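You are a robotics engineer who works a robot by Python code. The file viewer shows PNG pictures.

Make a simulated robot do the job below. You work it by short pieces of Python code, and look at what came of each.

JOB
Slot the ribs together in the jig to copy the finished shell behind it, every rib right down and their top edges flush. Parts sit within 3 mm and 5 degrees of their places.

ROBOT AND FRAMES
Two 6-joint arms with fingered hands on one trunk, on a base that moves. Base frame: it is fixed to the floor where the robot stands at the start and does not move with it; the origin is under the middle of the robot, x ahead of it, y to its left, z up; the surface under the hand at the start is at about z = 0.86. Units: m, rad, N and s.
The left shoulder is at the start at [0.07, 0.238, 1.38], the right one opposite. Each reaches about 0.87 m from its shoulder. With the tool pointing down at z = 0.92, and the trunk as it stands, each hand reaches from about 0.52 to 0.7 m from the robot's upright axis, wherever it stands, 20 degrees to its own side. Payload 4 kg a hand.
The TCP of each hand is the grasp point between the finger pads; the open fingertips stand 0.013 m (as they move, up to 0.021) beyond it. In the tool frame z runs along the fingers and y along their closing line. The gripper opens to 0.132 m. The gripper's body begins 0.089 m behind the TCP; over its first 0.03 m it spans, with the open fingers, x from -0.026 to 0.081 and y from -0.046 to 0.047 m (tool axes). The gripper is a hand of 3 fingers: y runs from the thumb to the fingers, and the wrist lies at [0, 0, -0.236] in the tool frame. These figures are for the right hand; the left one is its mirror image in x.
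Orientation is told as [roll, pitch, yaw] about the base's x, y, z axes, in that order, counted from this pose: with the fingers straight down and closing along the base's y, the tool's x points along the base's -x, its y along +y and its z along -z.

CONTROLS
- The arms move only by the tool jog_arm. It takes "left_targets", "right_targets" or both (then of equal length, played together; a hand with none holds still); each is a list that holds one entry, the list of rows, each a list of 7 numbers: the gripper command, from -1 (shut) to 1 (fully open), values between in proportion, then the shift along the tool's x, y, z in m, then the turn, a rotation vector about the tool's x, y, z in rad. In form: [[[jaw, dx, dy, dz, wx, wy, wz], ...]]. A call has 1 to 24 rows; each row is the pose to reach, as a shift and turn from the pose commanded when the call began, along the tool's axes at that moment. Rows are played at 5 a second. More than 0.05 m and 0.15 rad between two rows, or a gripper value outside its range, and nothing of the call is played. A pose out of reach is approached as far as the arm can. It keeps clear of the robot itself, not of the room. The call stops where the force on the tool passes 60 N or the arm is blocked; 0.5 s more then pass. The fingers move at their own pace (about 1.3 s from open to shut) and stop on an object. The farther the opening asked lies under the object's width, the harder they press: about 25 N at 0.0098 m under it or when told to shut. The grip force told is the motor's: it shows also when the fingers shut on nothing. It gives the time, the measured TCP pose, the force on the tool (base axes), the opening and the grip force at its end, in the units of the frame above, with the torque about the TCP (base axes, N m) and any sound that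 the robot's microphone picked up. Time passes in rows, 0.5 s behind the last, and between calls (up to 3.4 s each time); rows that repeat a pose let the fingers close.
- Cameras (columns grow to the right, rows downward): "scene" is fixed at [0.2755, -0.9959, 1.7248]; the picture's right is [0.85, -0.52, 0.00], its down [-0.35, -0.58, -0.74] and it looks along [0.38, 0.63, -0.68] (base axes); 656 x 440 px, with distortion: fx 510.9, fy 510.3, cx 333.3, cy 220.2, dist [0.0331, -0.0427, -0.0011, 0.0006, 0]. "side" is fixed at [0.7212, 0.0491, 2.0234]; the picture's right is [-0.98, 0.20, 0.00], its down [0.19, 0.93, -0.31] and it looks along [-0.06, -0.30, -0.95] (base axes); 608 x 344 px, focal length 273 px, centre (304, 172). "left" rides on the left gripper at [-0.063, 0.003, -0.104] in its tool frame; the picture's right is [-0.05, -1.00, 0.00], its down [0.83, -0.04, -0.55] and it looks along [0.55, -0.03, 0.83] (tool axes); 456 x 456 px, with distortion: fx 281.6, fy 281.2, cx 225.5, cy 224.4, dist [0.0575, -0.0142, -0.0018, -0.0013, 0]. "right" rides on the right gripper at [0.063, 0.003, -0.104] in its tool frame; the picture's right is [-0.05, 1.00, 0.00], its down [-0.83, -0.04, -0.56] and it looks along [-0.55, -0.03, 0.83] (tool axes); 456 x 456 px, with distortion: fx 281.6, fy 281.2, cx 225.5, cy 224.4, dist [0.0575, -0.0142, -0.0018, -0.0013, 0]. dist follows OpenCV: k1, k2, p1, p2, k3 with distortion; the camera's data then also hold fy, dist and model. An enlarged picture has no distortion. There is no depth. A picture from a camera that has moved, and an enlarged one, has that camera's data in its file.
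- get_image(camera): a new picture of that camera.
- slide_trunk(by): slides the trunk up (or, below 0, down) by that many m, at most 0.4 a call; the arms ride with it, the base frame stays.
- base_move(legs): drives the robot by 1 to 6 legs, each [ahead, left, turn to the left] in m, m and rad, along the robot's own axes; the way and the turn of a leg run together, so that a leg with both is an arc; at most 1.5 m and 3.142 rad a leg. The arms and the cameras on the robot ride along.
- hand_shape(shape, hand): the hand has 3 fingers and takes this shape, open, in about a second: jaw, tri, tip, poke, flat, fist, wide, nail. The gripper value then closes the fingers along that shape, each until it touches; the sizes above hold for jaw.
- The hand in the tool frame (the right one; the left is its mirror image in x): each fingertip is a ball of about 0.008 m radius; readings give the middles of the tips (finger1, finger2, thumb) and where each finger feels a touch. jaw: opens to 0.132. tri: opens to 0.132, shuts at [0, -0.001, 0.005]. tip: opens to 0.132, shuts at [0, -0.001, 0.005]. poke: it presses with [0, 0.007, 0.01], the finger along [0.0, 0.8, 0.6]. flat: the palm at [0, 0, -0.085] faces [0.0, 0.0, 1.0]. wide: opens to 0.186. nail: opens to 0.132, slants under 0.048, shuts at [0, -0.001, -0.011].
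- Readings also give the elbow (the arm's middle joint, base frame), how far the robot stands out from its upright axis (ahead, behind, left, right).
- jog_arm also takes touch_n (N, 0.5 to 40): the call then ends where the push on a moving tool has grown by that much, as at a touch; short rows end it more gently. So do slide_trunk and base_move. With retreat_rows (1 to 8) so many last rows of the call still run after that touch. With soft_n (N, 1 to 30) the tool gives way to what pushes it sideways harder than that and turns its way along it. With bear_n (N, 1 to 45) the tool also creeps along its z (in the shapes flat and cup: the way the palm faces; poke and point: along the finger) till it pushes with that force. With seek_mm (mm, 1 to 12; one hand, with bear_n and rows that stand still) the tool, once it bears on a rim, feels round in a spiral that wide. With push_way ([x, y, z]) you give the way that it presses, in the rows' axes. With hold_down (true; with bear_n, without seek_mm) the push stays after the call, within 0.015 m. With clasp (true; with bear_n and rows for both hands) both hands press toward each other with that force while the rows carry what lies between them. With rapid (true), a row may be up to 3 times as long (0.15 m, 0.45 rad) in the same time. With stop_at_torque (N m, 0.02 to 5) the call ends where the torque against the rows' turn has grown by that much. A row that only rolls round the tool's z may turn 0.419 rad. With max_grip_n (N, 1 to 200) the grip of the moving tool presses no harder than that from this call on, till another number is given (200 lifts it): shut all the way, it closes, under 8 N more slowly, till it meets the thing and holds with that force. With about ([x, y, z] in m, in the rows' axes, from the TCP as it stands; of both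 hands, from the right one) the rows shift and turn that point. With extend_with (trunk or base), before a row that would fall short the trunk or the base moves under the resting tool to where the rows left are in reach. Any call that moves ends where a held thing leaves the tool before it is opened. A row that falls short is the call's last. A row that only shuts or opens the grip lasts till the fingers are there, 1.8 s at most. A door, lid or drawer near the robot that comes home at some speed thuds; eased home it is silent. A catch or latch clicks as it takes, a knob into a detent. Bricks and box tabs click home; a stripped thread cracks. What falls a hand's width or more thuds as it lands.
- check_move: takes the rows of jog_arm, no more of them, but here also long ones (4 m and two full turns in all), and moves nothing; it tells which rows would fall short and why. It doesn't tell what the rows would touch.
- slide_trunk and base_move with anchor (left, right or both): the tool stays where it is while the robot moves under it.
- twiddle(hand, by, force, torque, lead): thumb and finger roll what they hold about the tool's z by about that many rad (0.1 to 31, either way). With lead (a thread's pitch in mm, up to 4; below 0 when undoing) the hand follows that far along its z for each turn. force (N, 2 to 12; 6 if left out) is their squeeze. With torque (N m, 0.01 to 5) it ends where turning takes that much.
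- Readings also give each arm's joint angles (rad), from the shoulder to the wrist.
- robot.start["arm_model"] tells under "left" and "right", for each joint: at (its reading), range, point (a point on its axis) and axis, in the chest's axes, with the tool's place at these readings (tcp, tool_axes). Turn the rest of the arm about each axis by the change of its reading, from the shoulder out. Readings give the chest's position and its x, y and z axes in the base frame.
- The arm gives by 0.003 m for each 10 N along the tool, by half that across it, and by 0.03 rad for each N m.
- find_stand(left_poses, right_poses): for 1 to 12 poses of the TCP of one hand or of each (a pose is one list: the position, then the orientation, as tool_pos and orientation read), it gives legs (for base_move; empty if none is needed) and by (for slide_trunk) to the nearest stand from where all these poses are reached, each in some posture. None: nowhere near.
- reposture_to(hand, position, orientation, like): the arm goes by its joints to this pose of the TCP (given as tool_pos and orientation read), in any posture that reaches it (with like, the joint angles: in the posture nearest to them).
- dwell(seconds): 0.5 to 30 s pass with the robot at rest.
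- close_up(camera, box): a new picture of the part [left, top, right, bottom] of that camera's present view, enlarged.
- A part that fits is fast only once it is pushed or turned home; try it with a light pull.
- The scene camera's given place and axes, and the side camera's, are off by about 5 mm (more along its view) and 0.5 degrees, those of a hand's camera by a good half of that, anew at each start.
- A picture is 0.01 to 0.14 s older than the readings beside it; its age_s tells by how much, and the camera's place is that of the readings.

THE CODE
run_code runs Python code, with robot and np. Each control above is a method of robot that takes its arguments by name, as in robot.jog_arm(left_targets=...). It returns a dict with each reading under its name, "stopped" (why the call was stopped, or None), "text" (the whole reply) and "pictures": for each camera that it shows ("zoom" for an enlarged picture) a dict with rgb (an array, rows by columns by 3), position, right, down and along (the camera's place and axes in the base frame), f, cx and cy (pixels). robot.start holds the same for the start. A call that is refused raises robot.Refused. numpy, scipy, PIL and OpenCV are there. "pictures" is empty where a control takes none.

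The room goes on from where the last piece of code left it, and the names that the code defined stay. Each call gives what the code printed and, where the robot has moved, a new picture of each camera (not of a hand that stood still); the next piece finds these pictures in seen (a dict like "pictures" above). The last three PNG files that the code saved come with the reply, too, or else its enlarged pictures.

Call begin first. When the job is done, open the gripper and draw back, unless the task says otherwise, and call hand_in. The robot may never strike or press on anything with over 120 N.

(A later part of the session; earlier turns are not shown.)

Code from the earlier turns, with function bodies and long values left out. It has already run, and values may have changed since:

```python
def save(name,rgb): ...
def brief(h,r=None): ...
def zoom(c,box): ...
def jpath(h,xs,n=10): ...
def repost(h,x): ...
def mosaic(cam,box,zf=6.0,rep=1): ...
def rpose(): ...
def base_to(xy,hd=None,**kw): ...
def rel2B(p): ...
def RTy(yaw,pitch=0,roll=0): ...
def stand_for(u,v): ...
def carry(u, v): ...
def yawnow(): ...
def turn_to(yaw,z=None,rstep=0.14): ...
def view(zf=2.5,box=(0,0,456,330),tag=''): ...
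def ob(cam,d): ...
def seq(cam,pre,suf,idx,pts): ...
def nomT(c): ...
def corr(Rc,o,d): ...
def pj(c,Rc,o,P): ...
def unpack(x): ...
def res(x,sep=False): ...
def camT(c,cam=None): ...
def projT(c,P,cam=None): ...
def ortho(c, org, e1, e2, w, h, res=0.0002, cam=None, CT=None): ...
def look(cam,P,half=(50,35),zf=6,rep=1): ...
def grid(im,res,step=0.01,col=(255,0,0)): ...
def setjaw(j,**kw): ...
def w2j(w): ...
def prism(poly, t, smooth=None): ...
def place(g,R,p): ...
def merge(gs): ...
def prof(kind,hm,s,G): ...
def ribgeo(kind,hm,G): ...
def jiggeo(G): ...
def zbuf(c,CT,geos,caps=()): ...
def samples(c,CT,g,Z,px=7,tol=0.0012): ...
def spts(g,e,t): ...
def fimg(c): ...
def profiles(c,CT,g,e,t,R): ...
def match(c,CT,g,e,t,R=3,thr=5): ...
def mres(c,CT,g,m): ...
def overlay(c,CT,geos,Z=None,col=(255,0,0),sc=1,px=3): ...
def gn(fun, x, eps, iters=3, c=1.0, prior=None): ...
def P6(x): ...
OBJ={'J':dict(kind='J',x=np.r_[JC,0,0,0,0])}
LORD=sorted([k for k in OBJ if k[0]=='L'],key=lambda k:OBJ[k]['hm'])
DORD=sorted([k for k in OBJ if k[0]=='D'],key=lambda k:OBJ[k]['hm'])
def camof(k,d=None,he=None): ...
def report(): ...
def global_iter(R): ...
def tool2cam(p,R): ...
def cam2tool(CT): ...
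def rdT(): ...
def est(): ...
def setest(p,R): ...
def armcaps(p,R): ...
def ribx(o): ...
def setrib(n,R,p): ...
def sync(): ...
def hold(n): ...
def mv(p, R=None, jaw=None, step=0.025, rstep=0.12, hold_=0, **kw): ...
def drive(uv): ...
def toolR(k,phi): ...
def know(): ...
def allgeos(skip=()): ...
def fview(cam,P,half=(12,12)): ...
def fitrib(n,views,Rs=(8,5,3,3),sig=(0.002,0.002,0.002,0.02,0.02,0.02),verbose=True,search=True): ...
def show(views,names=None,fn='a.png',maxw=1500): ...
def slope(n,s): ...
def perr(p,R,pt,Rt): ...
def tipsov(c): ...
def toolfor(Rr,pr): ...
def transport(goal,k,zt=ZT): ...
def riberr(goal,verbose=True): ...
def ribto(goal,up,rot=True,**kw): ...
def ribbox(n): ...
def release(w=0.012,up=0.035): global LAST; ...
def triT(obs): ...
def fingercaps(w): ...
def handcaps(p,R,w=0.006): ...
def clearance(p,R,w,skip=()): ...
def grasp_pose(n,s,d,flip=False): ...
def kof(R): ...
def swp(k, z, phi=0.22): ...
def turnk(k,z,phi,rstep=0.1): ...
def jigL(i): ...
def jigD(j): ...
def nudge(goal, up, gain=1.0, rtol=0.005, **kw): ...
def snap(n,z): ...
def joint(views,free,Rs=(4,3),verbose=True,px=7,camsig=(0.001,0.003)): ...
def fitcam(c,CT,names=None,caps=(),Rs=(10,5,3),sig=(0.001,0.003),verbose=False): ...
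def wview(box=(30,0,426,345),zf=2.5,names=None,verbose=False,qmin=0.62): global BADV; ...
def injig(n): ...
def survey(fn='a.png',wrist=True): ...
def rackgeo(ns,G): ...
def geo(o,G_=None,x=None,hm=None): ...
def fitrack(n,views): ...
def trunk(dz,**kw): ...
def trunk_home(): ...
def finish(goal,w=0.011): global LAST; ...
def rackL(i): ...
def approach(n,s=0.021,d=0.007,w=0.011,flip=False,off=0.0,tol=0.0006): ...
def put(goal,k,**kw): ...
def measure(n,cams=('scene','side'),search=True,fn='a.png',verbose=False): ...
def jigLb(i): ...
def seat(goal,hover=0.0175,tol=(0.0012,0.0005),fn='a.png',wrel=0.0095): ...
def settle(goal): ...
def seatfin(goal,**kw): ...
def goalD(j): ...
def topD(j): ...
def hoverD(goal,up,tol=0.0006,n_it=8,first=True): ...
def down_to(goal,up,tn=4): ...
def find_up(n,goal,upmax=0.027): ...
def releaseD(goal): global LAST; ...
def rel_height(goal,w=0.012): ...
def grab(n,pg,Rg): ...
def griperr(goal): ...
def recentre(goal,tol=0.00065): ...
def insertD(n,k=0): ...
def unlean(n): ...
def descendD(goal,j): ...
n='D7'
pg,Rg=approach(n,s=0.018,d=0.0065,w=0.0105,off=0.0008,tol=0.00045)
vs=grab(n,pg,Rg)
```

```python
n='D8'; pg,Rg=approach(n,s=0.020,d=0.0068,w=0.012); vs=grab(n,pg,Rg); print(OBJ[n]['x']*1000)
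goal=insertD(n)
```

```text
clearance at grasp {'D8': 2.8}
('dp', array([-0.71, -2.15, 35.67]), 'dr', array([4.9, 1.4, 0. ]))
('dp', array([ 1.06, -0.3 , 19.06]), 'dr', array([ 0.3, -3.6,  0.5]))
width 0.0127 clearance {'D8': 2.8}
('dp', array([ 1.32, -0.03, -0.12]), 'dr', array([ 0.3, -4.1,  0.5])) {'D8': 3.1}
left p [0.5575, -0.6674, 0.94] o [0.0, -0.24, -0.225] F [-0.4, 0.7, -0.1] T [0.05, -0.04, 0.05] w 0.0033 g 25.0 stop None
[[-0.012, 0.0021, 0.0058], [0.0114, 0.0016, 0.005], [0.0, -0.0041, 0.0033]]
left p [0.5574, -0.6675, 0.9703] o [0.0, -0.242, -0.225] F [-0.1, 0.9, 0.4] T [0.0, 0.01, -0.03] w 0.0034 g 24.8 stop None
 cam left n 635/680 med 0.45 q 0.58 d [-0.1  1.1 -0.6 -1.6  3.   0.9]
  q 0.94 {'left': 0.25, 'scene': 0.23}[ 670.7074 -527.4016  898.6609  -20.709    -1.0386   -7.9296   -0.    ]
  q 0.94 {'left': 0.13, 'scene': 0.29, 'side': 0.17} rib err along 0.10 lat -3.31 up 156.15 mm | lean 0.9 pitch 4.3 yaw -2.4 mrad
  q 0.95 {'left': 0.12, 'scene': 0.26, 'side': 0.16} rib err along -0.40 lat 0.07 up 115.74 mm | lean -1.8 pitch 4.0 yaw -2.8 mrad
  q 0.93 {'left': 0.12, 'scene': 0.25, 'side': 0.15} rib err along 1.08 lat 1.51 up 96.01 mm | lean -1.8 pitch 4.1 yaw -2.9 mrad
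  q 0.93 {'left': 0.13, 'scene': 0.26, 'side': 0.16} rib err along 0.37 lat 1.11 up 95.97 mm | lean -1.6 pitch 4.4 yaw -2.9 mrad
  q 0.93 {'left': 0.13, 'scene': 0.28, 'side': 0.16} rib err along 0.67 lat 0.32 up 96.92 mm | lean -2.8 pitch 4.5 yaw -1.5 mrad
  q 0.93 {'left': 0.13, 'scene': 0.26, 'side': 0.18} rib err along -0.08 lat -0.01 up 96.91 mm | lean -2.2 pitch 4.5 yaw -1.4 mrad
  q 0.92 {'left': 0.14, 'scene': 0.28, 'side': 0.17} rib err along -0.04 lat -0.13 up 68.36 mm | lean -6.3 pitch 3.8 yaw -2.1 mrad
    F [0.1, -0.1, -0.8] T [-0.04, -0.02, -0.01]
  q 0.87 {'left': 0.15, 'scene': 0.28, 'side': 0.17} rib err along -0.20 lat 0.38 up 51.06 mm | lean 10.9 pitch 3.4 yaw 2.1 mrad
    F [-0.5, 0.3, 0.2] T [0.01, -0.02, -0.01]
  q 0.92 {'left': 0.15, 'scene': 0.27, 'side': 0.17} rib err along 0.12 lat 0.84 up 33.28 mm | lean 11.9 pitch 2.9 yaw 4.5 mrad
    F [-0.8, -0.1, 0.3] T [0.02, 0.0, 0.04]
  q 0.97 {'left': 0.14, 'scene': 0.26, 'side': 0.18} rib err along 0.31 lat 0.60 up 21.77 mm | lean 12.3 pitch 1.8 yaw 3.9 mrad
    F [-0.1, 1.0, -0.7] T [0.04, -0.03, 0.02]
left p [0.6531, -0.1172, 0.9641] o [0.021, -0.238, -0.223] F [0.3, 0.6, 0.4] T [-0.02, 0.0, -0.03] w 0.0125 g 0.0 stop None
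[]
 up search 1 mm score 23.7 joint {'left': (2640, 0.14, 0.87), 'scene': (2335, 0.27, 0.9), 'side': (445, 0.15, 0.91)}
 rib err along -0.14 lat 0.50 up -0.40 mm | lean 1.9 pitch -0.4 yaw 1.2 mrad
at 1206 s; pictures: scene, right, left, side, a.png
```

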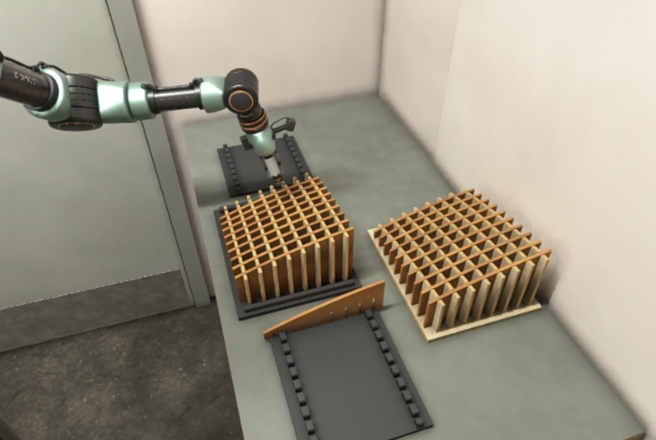

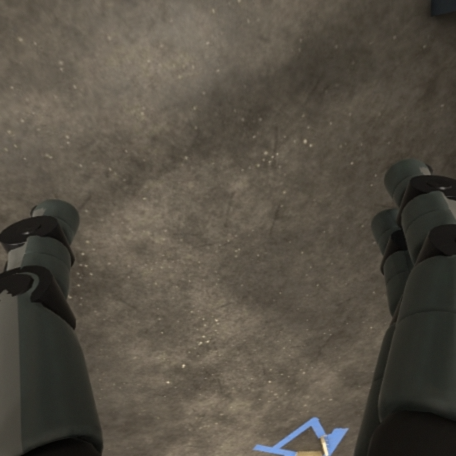

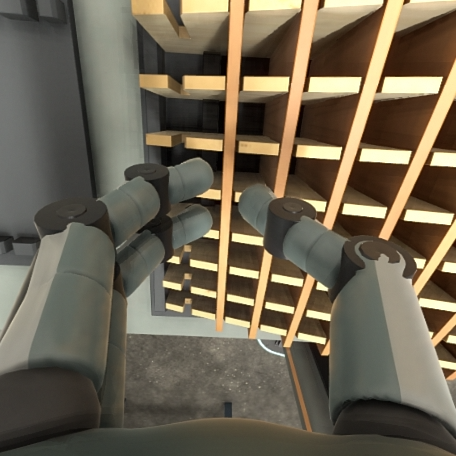

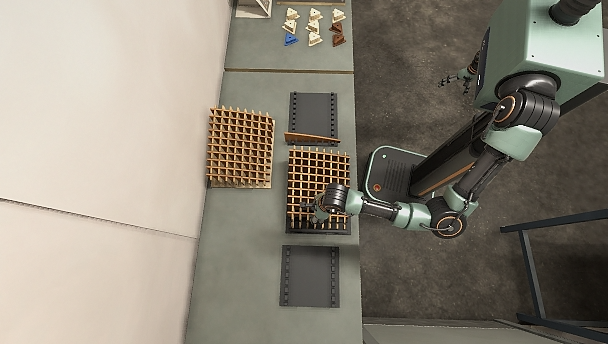

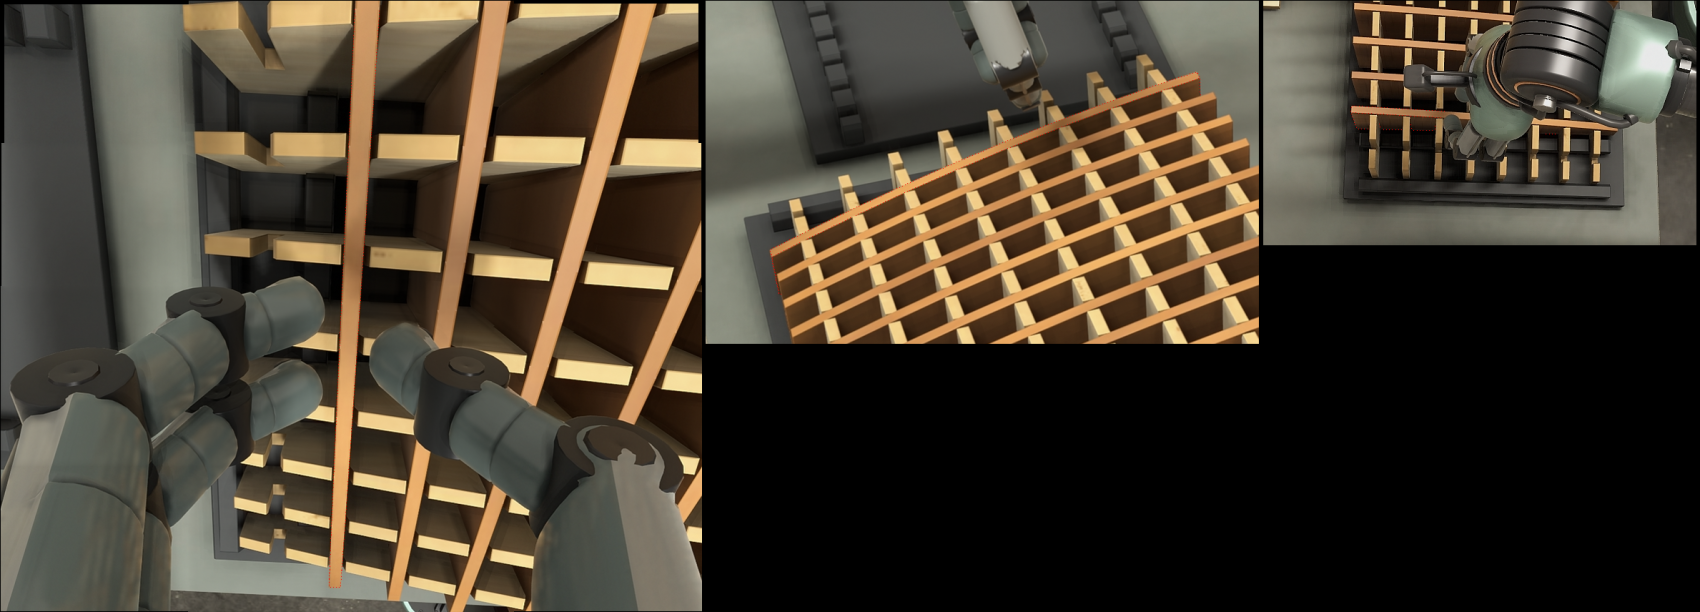

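```python
n='D0'; pg,Rg=approach(n,s=0.023,d=0.0068,w=0.012); vs=grab(n,pg,Rg); print(OBJ[n]['x']*1000)
goal=insertD(n)
```

```text
clearance at grasp {'D0': 2.8}
 cam left n 1407/1470 med 0.24 q 0.70 d [ 0.  -0.5  2.8 -3.6  0.3 -3.5]
('dp', array([-0.58, -0.07, 34.98]), 'dr', array([-0.7, -3.6, -3.4]))
('dp', array([ 0.39, -0.13, 20.07]), 'dr', array([-0.5, -2.1,  5.8]))
width 0.0125 clearance {'D0': 2.9}
('dp', array([ 0.3 , -0.25, -0.45]), 'dr', array([-0.8, -2.9,  5.7])) {'D0': 2.7}
left p [0.6092, -0.4578, 0.9314] o [0.002, -0.238, -0.22] F [-0.5, -0.1, -0.5] T [0.03, 0.02, 0.0] w 0.0023 g 24.2 stop None
[[-0.0112, 0.0029, 0.0048], [0.0121, 0.0033, 0.0043], [0.0001, -0.0031, 0.0033]]
left p [0.6067, -0.4589, 0.9654] o [0.002, -0.238, -0.22] F [-0.4, -0.3, 0.0] T [0.02, 0.0, 0.01] w 0.0029 g 25.7 stop None
 cam left n 1067/1120 med 0.37 q 0.61 d [-1.5 -0.  -0.3  1.1  0.3  0.5]
  q 0.97 {'left': 0.25, 'scene': 0.17}[ 670.7376 -312.5544  903.2317  -32.6571   -5.1634   -4.8719   -0.    ]
  q 0.94 {'left': 0.13, 'scene': 0.28, 'side': 0.17} rib err along -0.08 lat -0.14 up 156.45 mm | lean 3.0 pitch 0.7 yaw -5.0 mrad
  q 0.95 {'left': 0.13, 'scene': 0.25, 'side': 0.16} rib err along 0.53 lat 0.01 up 106.97 mm | lean 7.3 pitch -1.2 yaw 2.7 mrad
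  q 0.93 {'left': 0.13, 'scene': 0.24, 'side': 0.15} rib err along 0.60 lat -0.47 up 87.43 mm | lean -3.5 pitch -4.3 yaw 3.3 mrad
  q 0.95 {'left': 0.17, 'scene': 0.28, 'side': 0.15} rib err along 0.71 lat -0.33 up 60.00 mm | lean -2.0 pitch -7.1 yaw 5.3 mrad
    F [0.6, -0.3, -1.1] T [0.01, 0.0, 0.01]
  q 0.95 {'left': 0.17, 'scene': 0.26, 'side': 0.17} rib err along 0.60 lat -0.03 up 47.17 mm | lean 1.6 pitch -6.9 yaw 4.4 mrad
    F [0.3, 0.9, -0.1] T [-0.03, 0.04, -0.01]
  q 0.97 {'left': 0.17, 'scene': 0.28, 'side': 0.15} rib err along 0.62 lat -0.41 up 30.87 mm | lean 1.7 pitch -3.8 yaw 6.3 mrad
    F [-0.6, -1.0, -0.8] T [-0.04, 0.0, 0.0]
  q 0.98 {'left': 0.16, 'scene': 0.27, 'side': 0.18} rib err along 0.62 lat 0.09 up 21.49 mm | lean 9.1 pitch -1.4 yaw 4.0 mrad
    F [-0.2, 0.2, 0.0] T [0.03, 0.0, -0.03]
left p [0.6612, -0.0876, 0.9548] o [0.034, -0.236, -0.217] F [-0.8, 0.8, -0.8] T [-0.01, -0.02, 0.02] w 0.0113 g 0.0 stop None
[]
 up search 0 mm score 23.7 joint {'left': (2460, 0.15, 0.83), 'scene': (2046, 0.26, 0.92), 'side': (296, 0.18, 0.94)}
 rib err along 0.29 lat -0.30 up -0.37 mm | lean -8.7 pitch -0.9 yaw -1.8 mrad
at 1251 s; pictures: scene, right, left, side, a.png
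```

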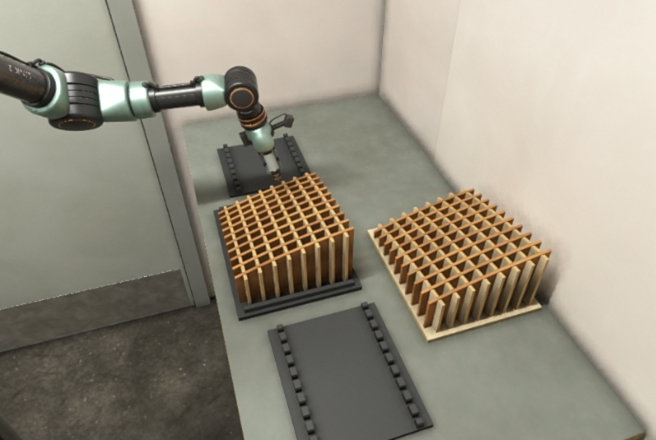

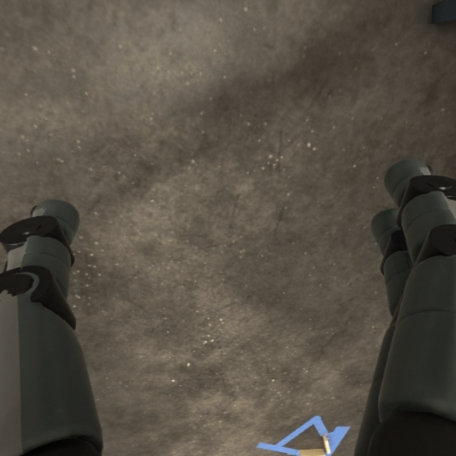

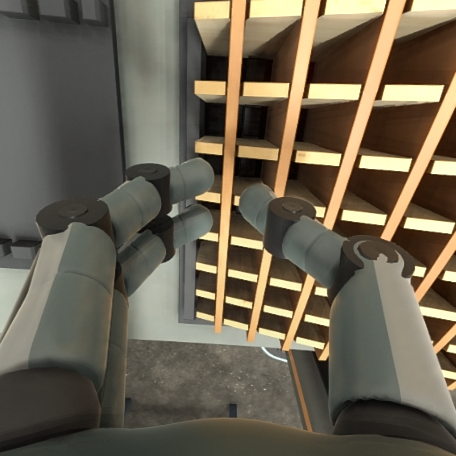

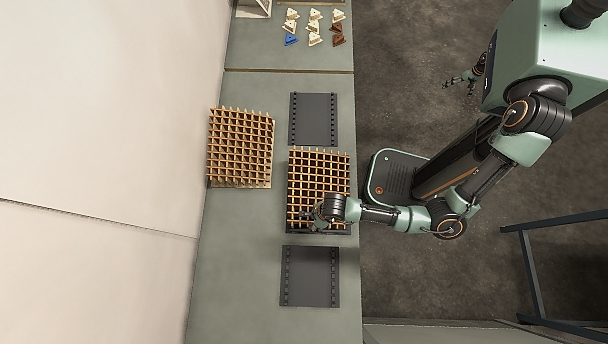

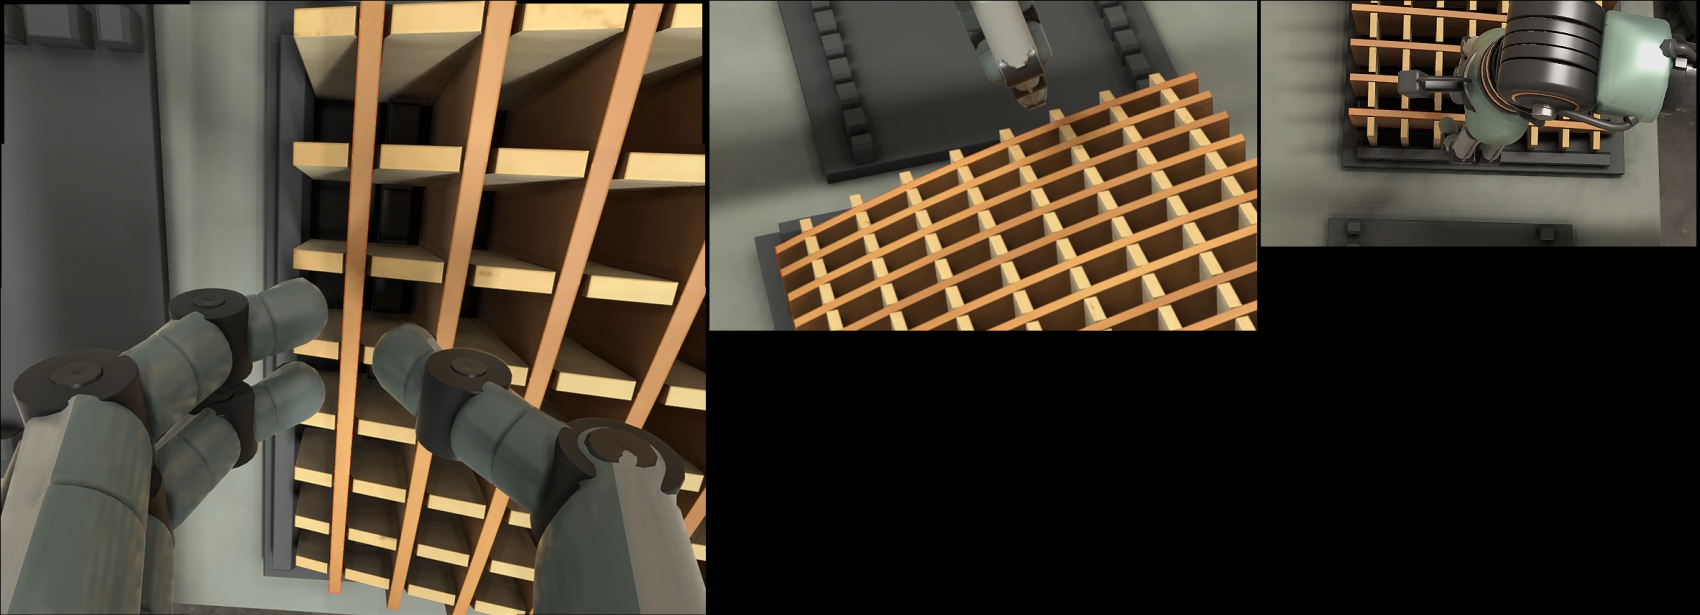

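```python
import inspect
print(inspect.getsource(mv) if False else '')
print(brief('left'))
print(est())
```

```text
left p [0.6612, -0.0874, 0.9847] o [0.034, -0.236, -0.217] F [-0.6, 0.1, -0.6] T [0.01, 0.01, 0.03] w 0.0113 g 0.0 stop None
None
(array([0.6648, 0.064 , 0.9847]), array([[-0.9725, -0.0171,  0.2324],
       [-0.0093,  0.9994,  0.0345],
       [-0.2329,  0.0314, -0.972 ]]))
at 1251 s; pictures: none, as the robot has not moved
```

```python
trunk_home()
p,R=est(); print(p)
mv([p[0],p[1],1.12])
p,R=est(); print(p)
brief('left')
```

```text
[0.6648 0.064  1.0227]
[0.6648 0.064  1.12  ]
left p [0.6607, -0.0867, 1.1219] o [0.032, -0.237, -0.217] F [-0.2, -0.4, 0.1] T [-0.02, 0.01, -0.01] w 0.0113 g 0.2 stop None
at 1253 s; pictures: scene, right, left, side
```

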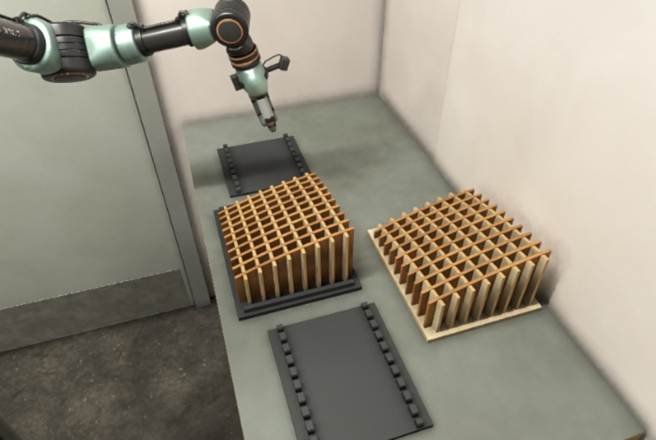

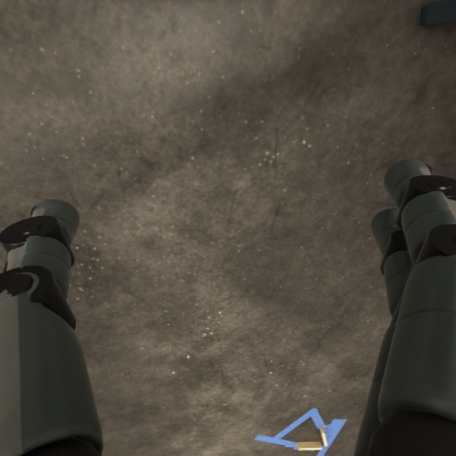

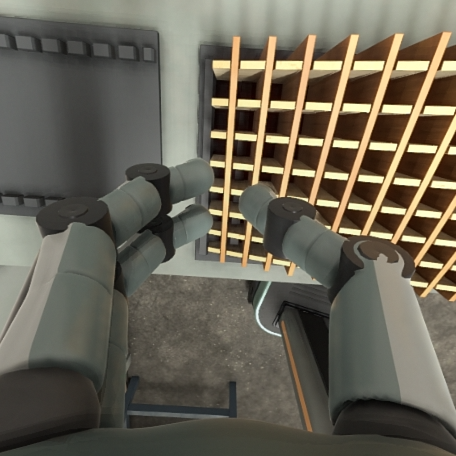

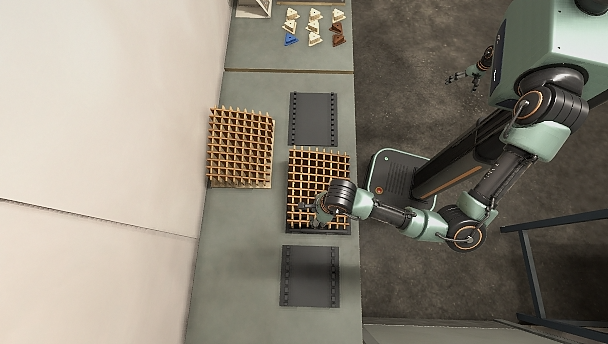

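```python
setjaw(1)
turnk(-2,1.12,0.2)
brief('left')
drive((0.50,-0.07))
brief('left')
print(est())
survey()
```

```text
left p [0.5552, -0.0067, 1.1211] o [-0.006, -0.203, 2.915] F [0.3, 1.0, -0.8] T [0.01, -0.01, -0.04] w 0.1311 g 0.1 stop None
left p [0.4708, -0.179, 1.1217] o [-0.002, -0.203, 2.916] F [-0.3, 0.2, 0.2] T [-0.01, -0.01, -0.01] w 0.1311 g 0.0 stop None
(array([ 0.499 , -0.0687,  1.1217]), array([[ 0.9795,  0.0006, -0.2016],
       [ 0.0009, -1.    ,  0.0018],
       [-0.2016, -0.002 , -0.9795]]))
 joint {'left': (3243, 0.2, 0.93), 'scene': (4497, 0.27, 0.87), 'side': (2418, 0.11, 0.95)}
 L0 slot 2: along 0.48 lat 0.09 up 0.15 | lean -0.1 pitch 0.3 yaw 1.3
 L1 slot 5: along 0.49 lat 0.18 up 0.20 | lean 0.3 pitch 0.2 yaw 1.4
 L2 slot 0: along 0.45 lat 0.11 up 0.13 | lean 0.3 pitch 0.3 yaw 1.6
 L3 slot 1: along 0.40 lat 0.07 up 0.16 | lean -0.5 pitch 0.0 yaw 1.1
 L4 slot 6: along 0.40 lat 0.27 up 0.21 | lean 0.7 pitch 0.2 yaw 1.9
 L5 slot 4: along 0.48 lat 0.19 up 0.23 | lean 0.6 pitch 0.5 yaw 1.7
 L6 slot 3: along 0.55 lat 0.19 up 0.26 | lean 0.7 pitch 0.3 yaw 1.8
 L7 slot 7: along 0.45 lat 0.23 up 0.25 | lean 0.4 pitch -0.1 yaw 1.2
 D0 slot 0: along -0.04 lat -0.67 up -0.24 | lean -7.4 pitch -0.6 yaw -1.3
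 D1 slot 9: along 0.44 lat -0.22 up -0.02 | lean -1.5 pitch -0.2 yaw 0.2
 D2 slot 8: along 0.62 lat 0.36 up 0.00 | lean 5.5 pitch -0.3 yaw 0.8
 D3 slot 3: along -0.13 lat -0.02 up -0.18 | lean 1.2 pitch -0.3 yaw -2.4
 D4 slot 7: along 0.66 lat 0.50 up -0.11 | lean 10.5 pitch -0.3 yaw 2.6
 D5 slot 4: along 0.17 lat 0.16 up -0.13 | lean 5.1 pitch -0.6 yaw 2.6
 D6 slot 5: along 0.43 lat 0.20 up -0.26 | lean 3.1 pitch -0.3 yaw 0.9
 D7 slot 2: along 0.21 lat 0.14 up -0.21 | lean 1.8 pitch -0.3 yaw 0.8
 D8 slot 1: along -0.27 lat 0.17 up -0.18 | lean 3.0 pitch -0.3 yaw 1.7
 D9 slot 6: along 0.12 lat 0.27 up -0.12 | lean 3.4 pitch -0.3 yaw -0.5
at 1266 s; pictures: scene, right, left, side, a.png
```

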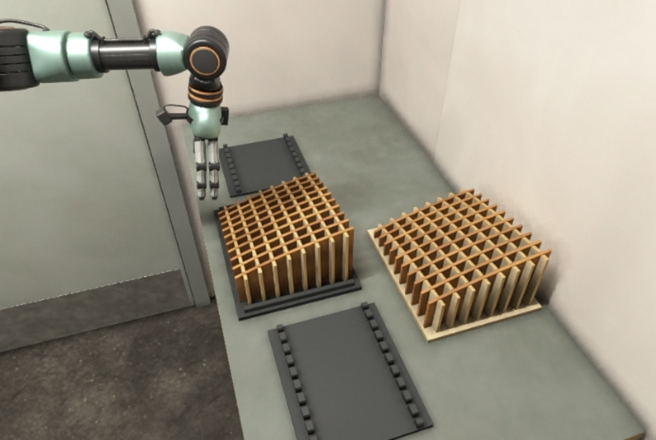

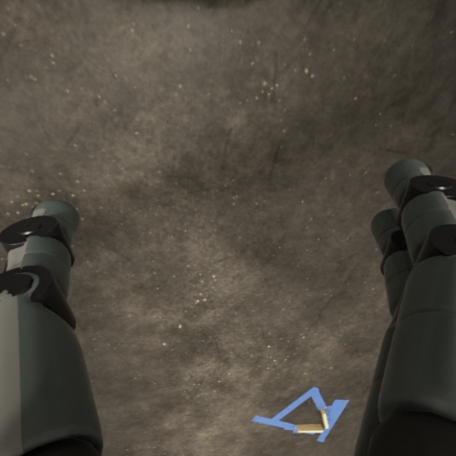

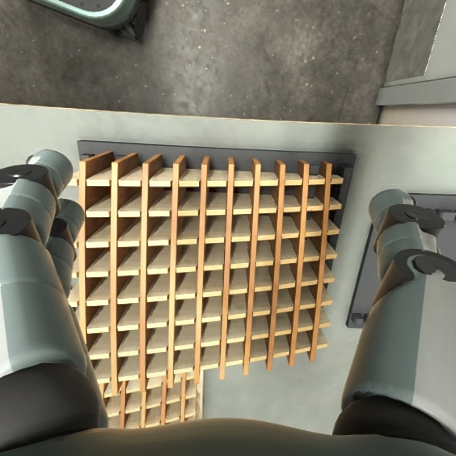

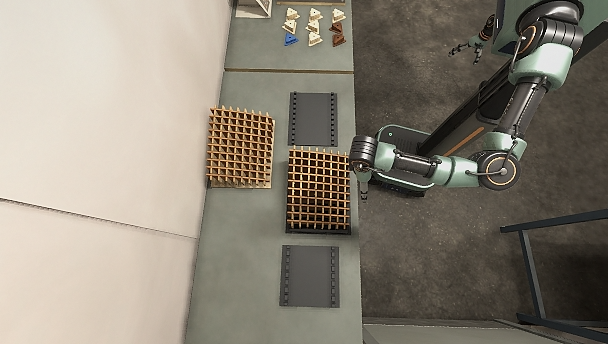

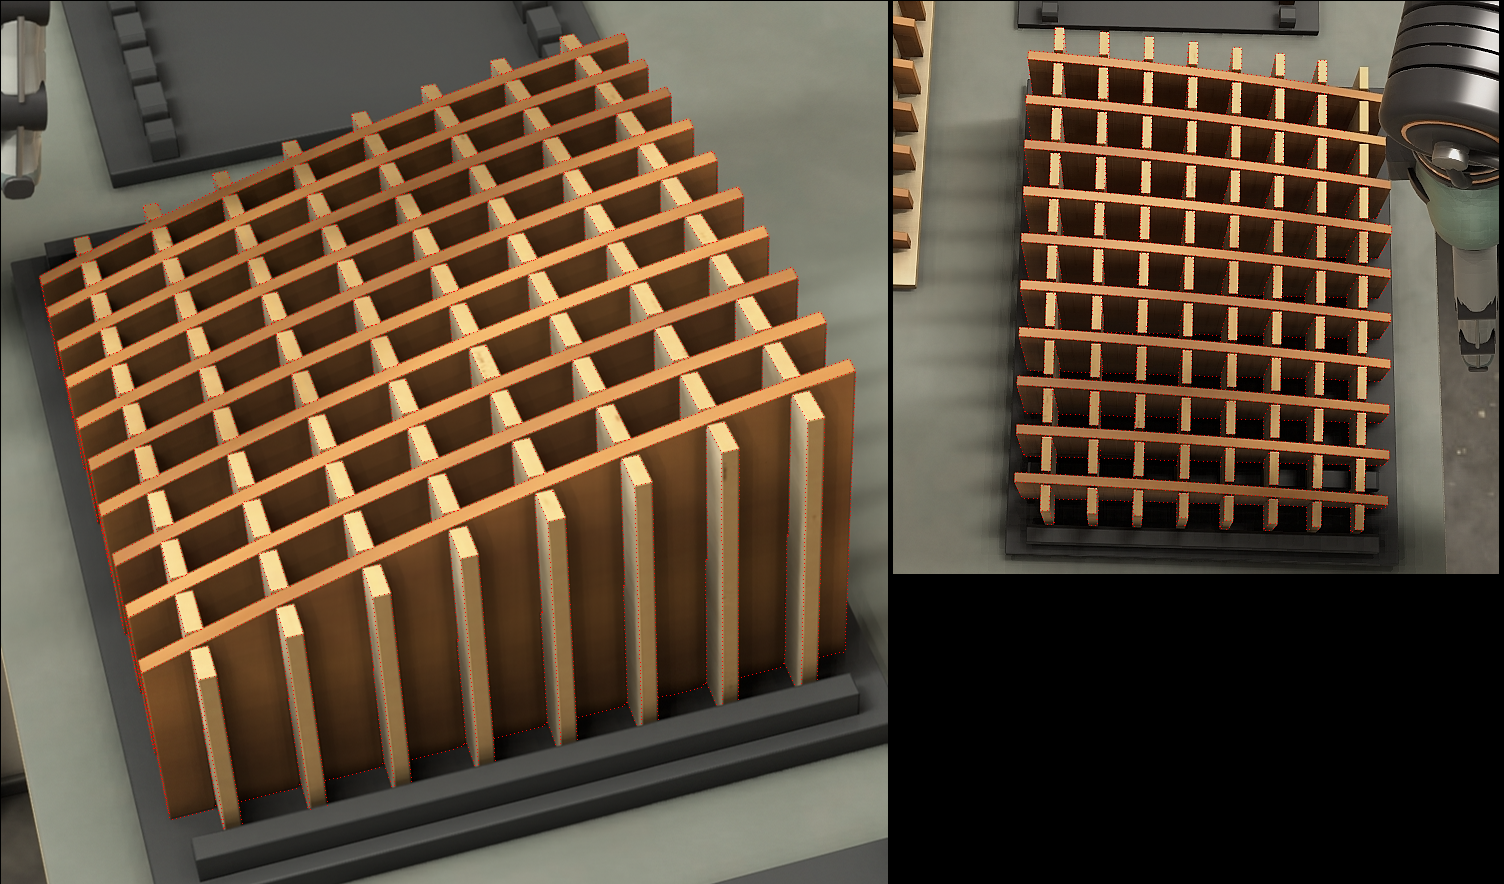

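```python
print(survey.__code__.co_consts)
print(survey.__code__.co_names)
for n in LORD+DORD:
    try:
        o=OBJ[n]
        print(n, type(o), (list(o.keys()) if isinstance(o,dict) else ''))
        break
    except Exception as e: print(e)
a=robot.close_up(camera='scene',box=[200,160,380,330])['pictures']['zoom']['rgb']
b=robot.close_up(camera='scene',box=[365,175,565,350])['pictures']['zoom']['rgb']
c=robot.close_up(camera='left',box=[60,120,380,400])['pictures']['zoom']['rgb']
save('fa.png',a); save('fb.png',b); save('fc.png',c)
```

```text
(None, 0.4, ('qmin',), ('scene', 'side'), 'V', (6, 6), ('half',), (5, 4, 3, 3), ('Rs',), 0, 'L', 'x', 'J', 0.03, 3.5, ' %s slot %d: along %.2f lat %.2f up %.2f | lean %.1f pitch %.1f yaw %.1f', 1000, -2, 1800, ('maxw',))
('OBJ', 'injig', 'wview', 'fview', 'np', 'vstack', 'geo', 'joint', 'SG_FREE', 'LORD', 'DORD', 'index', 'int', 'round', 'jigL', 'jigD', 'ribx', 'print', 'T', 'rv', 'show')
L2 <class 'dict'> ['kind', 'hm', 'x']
at 1266 s; pictures: fa.png, fb.png, fc.png
```

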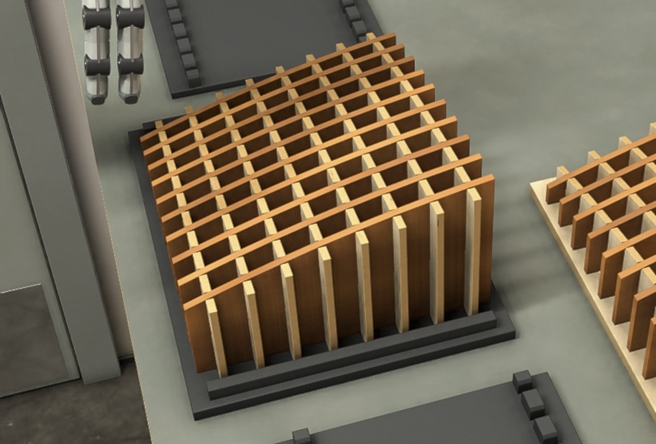

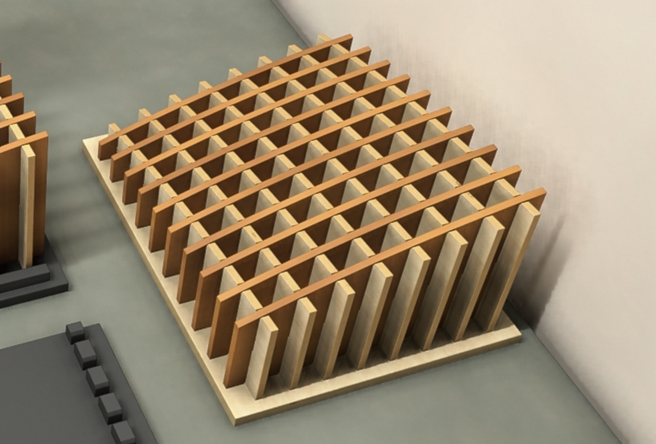

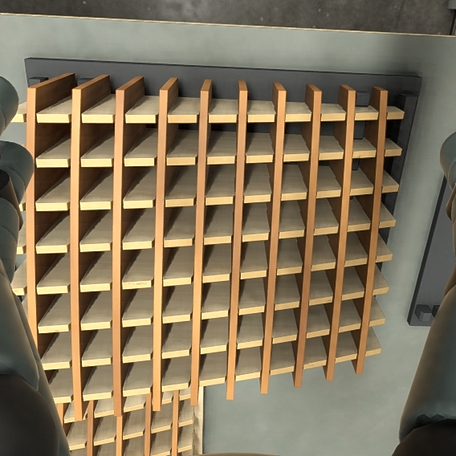

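```python
drive((0.41,-0.07))
brief('left')
print(est())
survey(wrist=False)
```

```text
left p [0.3782, -0.159, 1.1231] o [-0.003, -0.2, 2.92] F [0.3, 0.0, 0.7] T [0.03, -0.03, 0.0] w 0.1311 g 0.1 stop None
(array([ 0.4043, -0.07  ,  1.1231]), array([[ 0.9801,  0.0044, -0.1987],
       [ 0.0049, -1.    ,  0.002 ],
       [-0.1987, -0.0029, -0.9801]]))
 joint {'scene': (4468, 0.25, 0.88), 'side': (2490, 0.11, 0.95)}
 L0 slot 2: along 0.60 lat 0.04 up 0.19 | lean -0.4 pitch -0.3 yaw 1.2
 L1 slot 5: along 0.56 lat 0.15 up 0.19 | lean 0.3 pitch -0.3 yaw 1.3
 L2 slot 0: along 0.44 lat 0.07 up 0.19 | lean 0.3 pitch 0.1 yaw 1.7
 L3 slot 1: along 0.44 lat 0.03 up 0.24 | lean -0.5 pitch -0.1 yaw 1.1
 L4 slot 6: along 0.49 lat 0.26 up 0.22 | lean 0.9 pitch -0.2 yaw 1.9
 L5 slot 4: along 0.62 lat 0.13 up 0.25 | lean 0.3 pitch -0.3 yaw 1.6
 L6 slot 3: along 0.63 lat 0.15 up 0.27 | lean 0.4 pitch -0.3 yaw 1.6
 L7 slot 7: along 0.48 lat 0.23 up 0.24 | lean 0.5 pitch -0.2 yaw 1.2
 D0 slot 0: along -0.07 lat -0.72 up -0.11 | lean -6.9 pitch -0.2 yaw -1.1
 D1 slot 9: along 0.40 lat -0.20 up 0.00 | lean -1.5 pitch 0.2 yaw -0.1
 D2 slot 8: along 0.75 lat 0.99 up 0.12 | lean 11.4 pitch 0.1 yaw 2.2
 D3 slot 3: along -0.24 lat -0.04 up -0.08 | lean 1.6 pitch 0.3 yaw -2.2
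 D4 slot 7: along 0.72 lat 1.10 up -0.01 | lean 16.4 pitch 0.0 yaw 3.9
 D5 slot 4: along 0.12 lat 0.02 up -0.02 | lean 4.0 pitch 0.0 yaw 2.5
 D6 slot 5: along 0.38 lat 0.49 up -0.15 | lean 6.7 pitch 0.2 yaw 1.7
 D7 slot 2: along 0.22 lat 0.07 up -0.09 | lean 1.5 pitch 0.0 yaw 0.6
 D8 slot 1: along -0.27 lat 0.17 up -0.05 | lean 3.9 pitch -0.1 yaw 1.8
 D9 slot 6: along -0.14 lat 0.59 up -0.08 | lean 6.9 pitch 0.1 yaw 0.5
at 1267 s; pictures: scene, right, left, side, a.png
```

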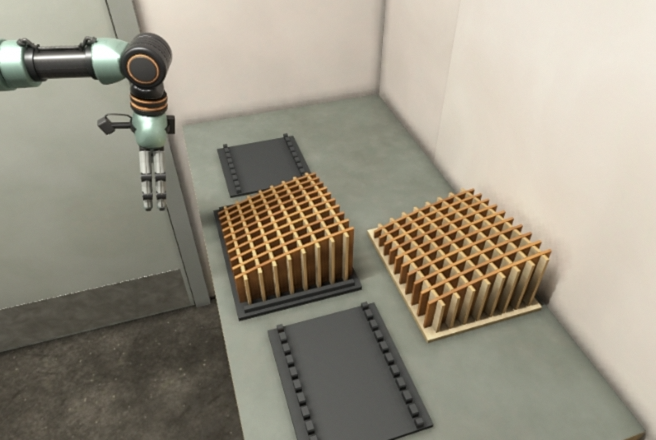

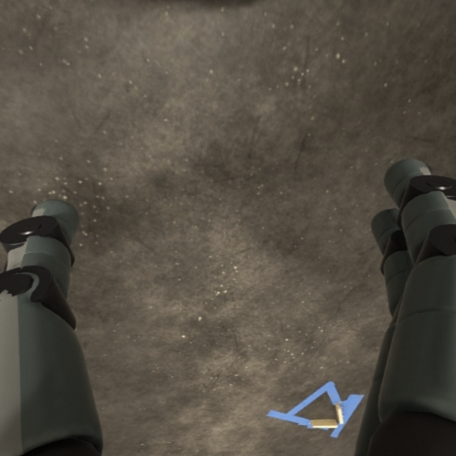

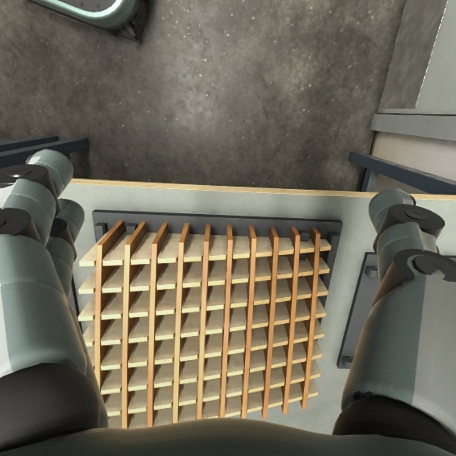

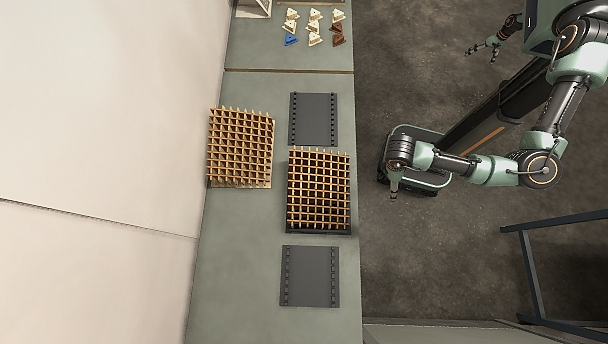

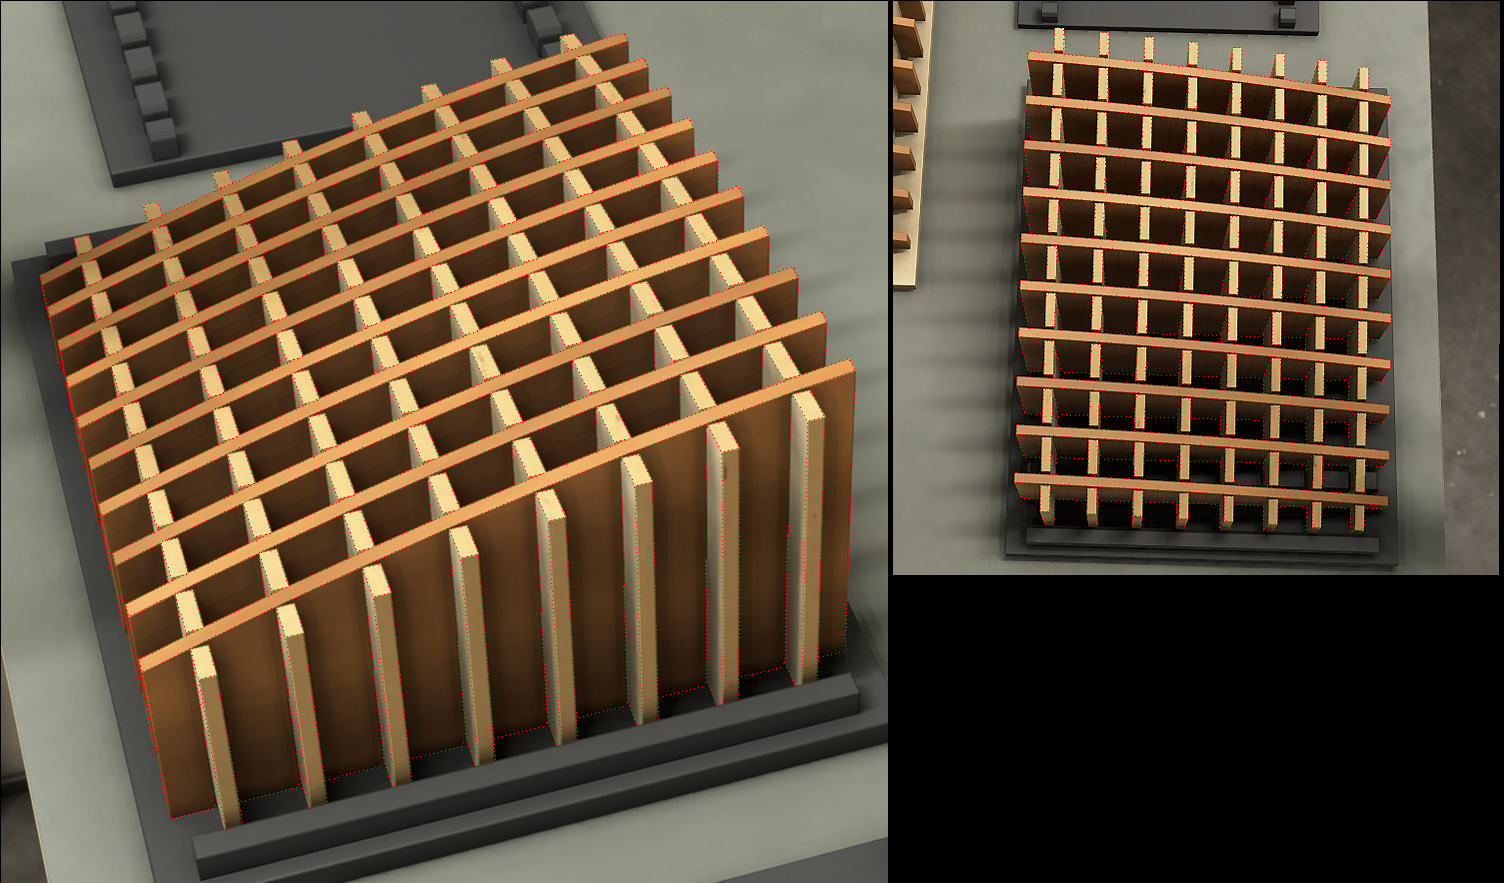

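Request:
hand_in()

```text
Handed in.
```

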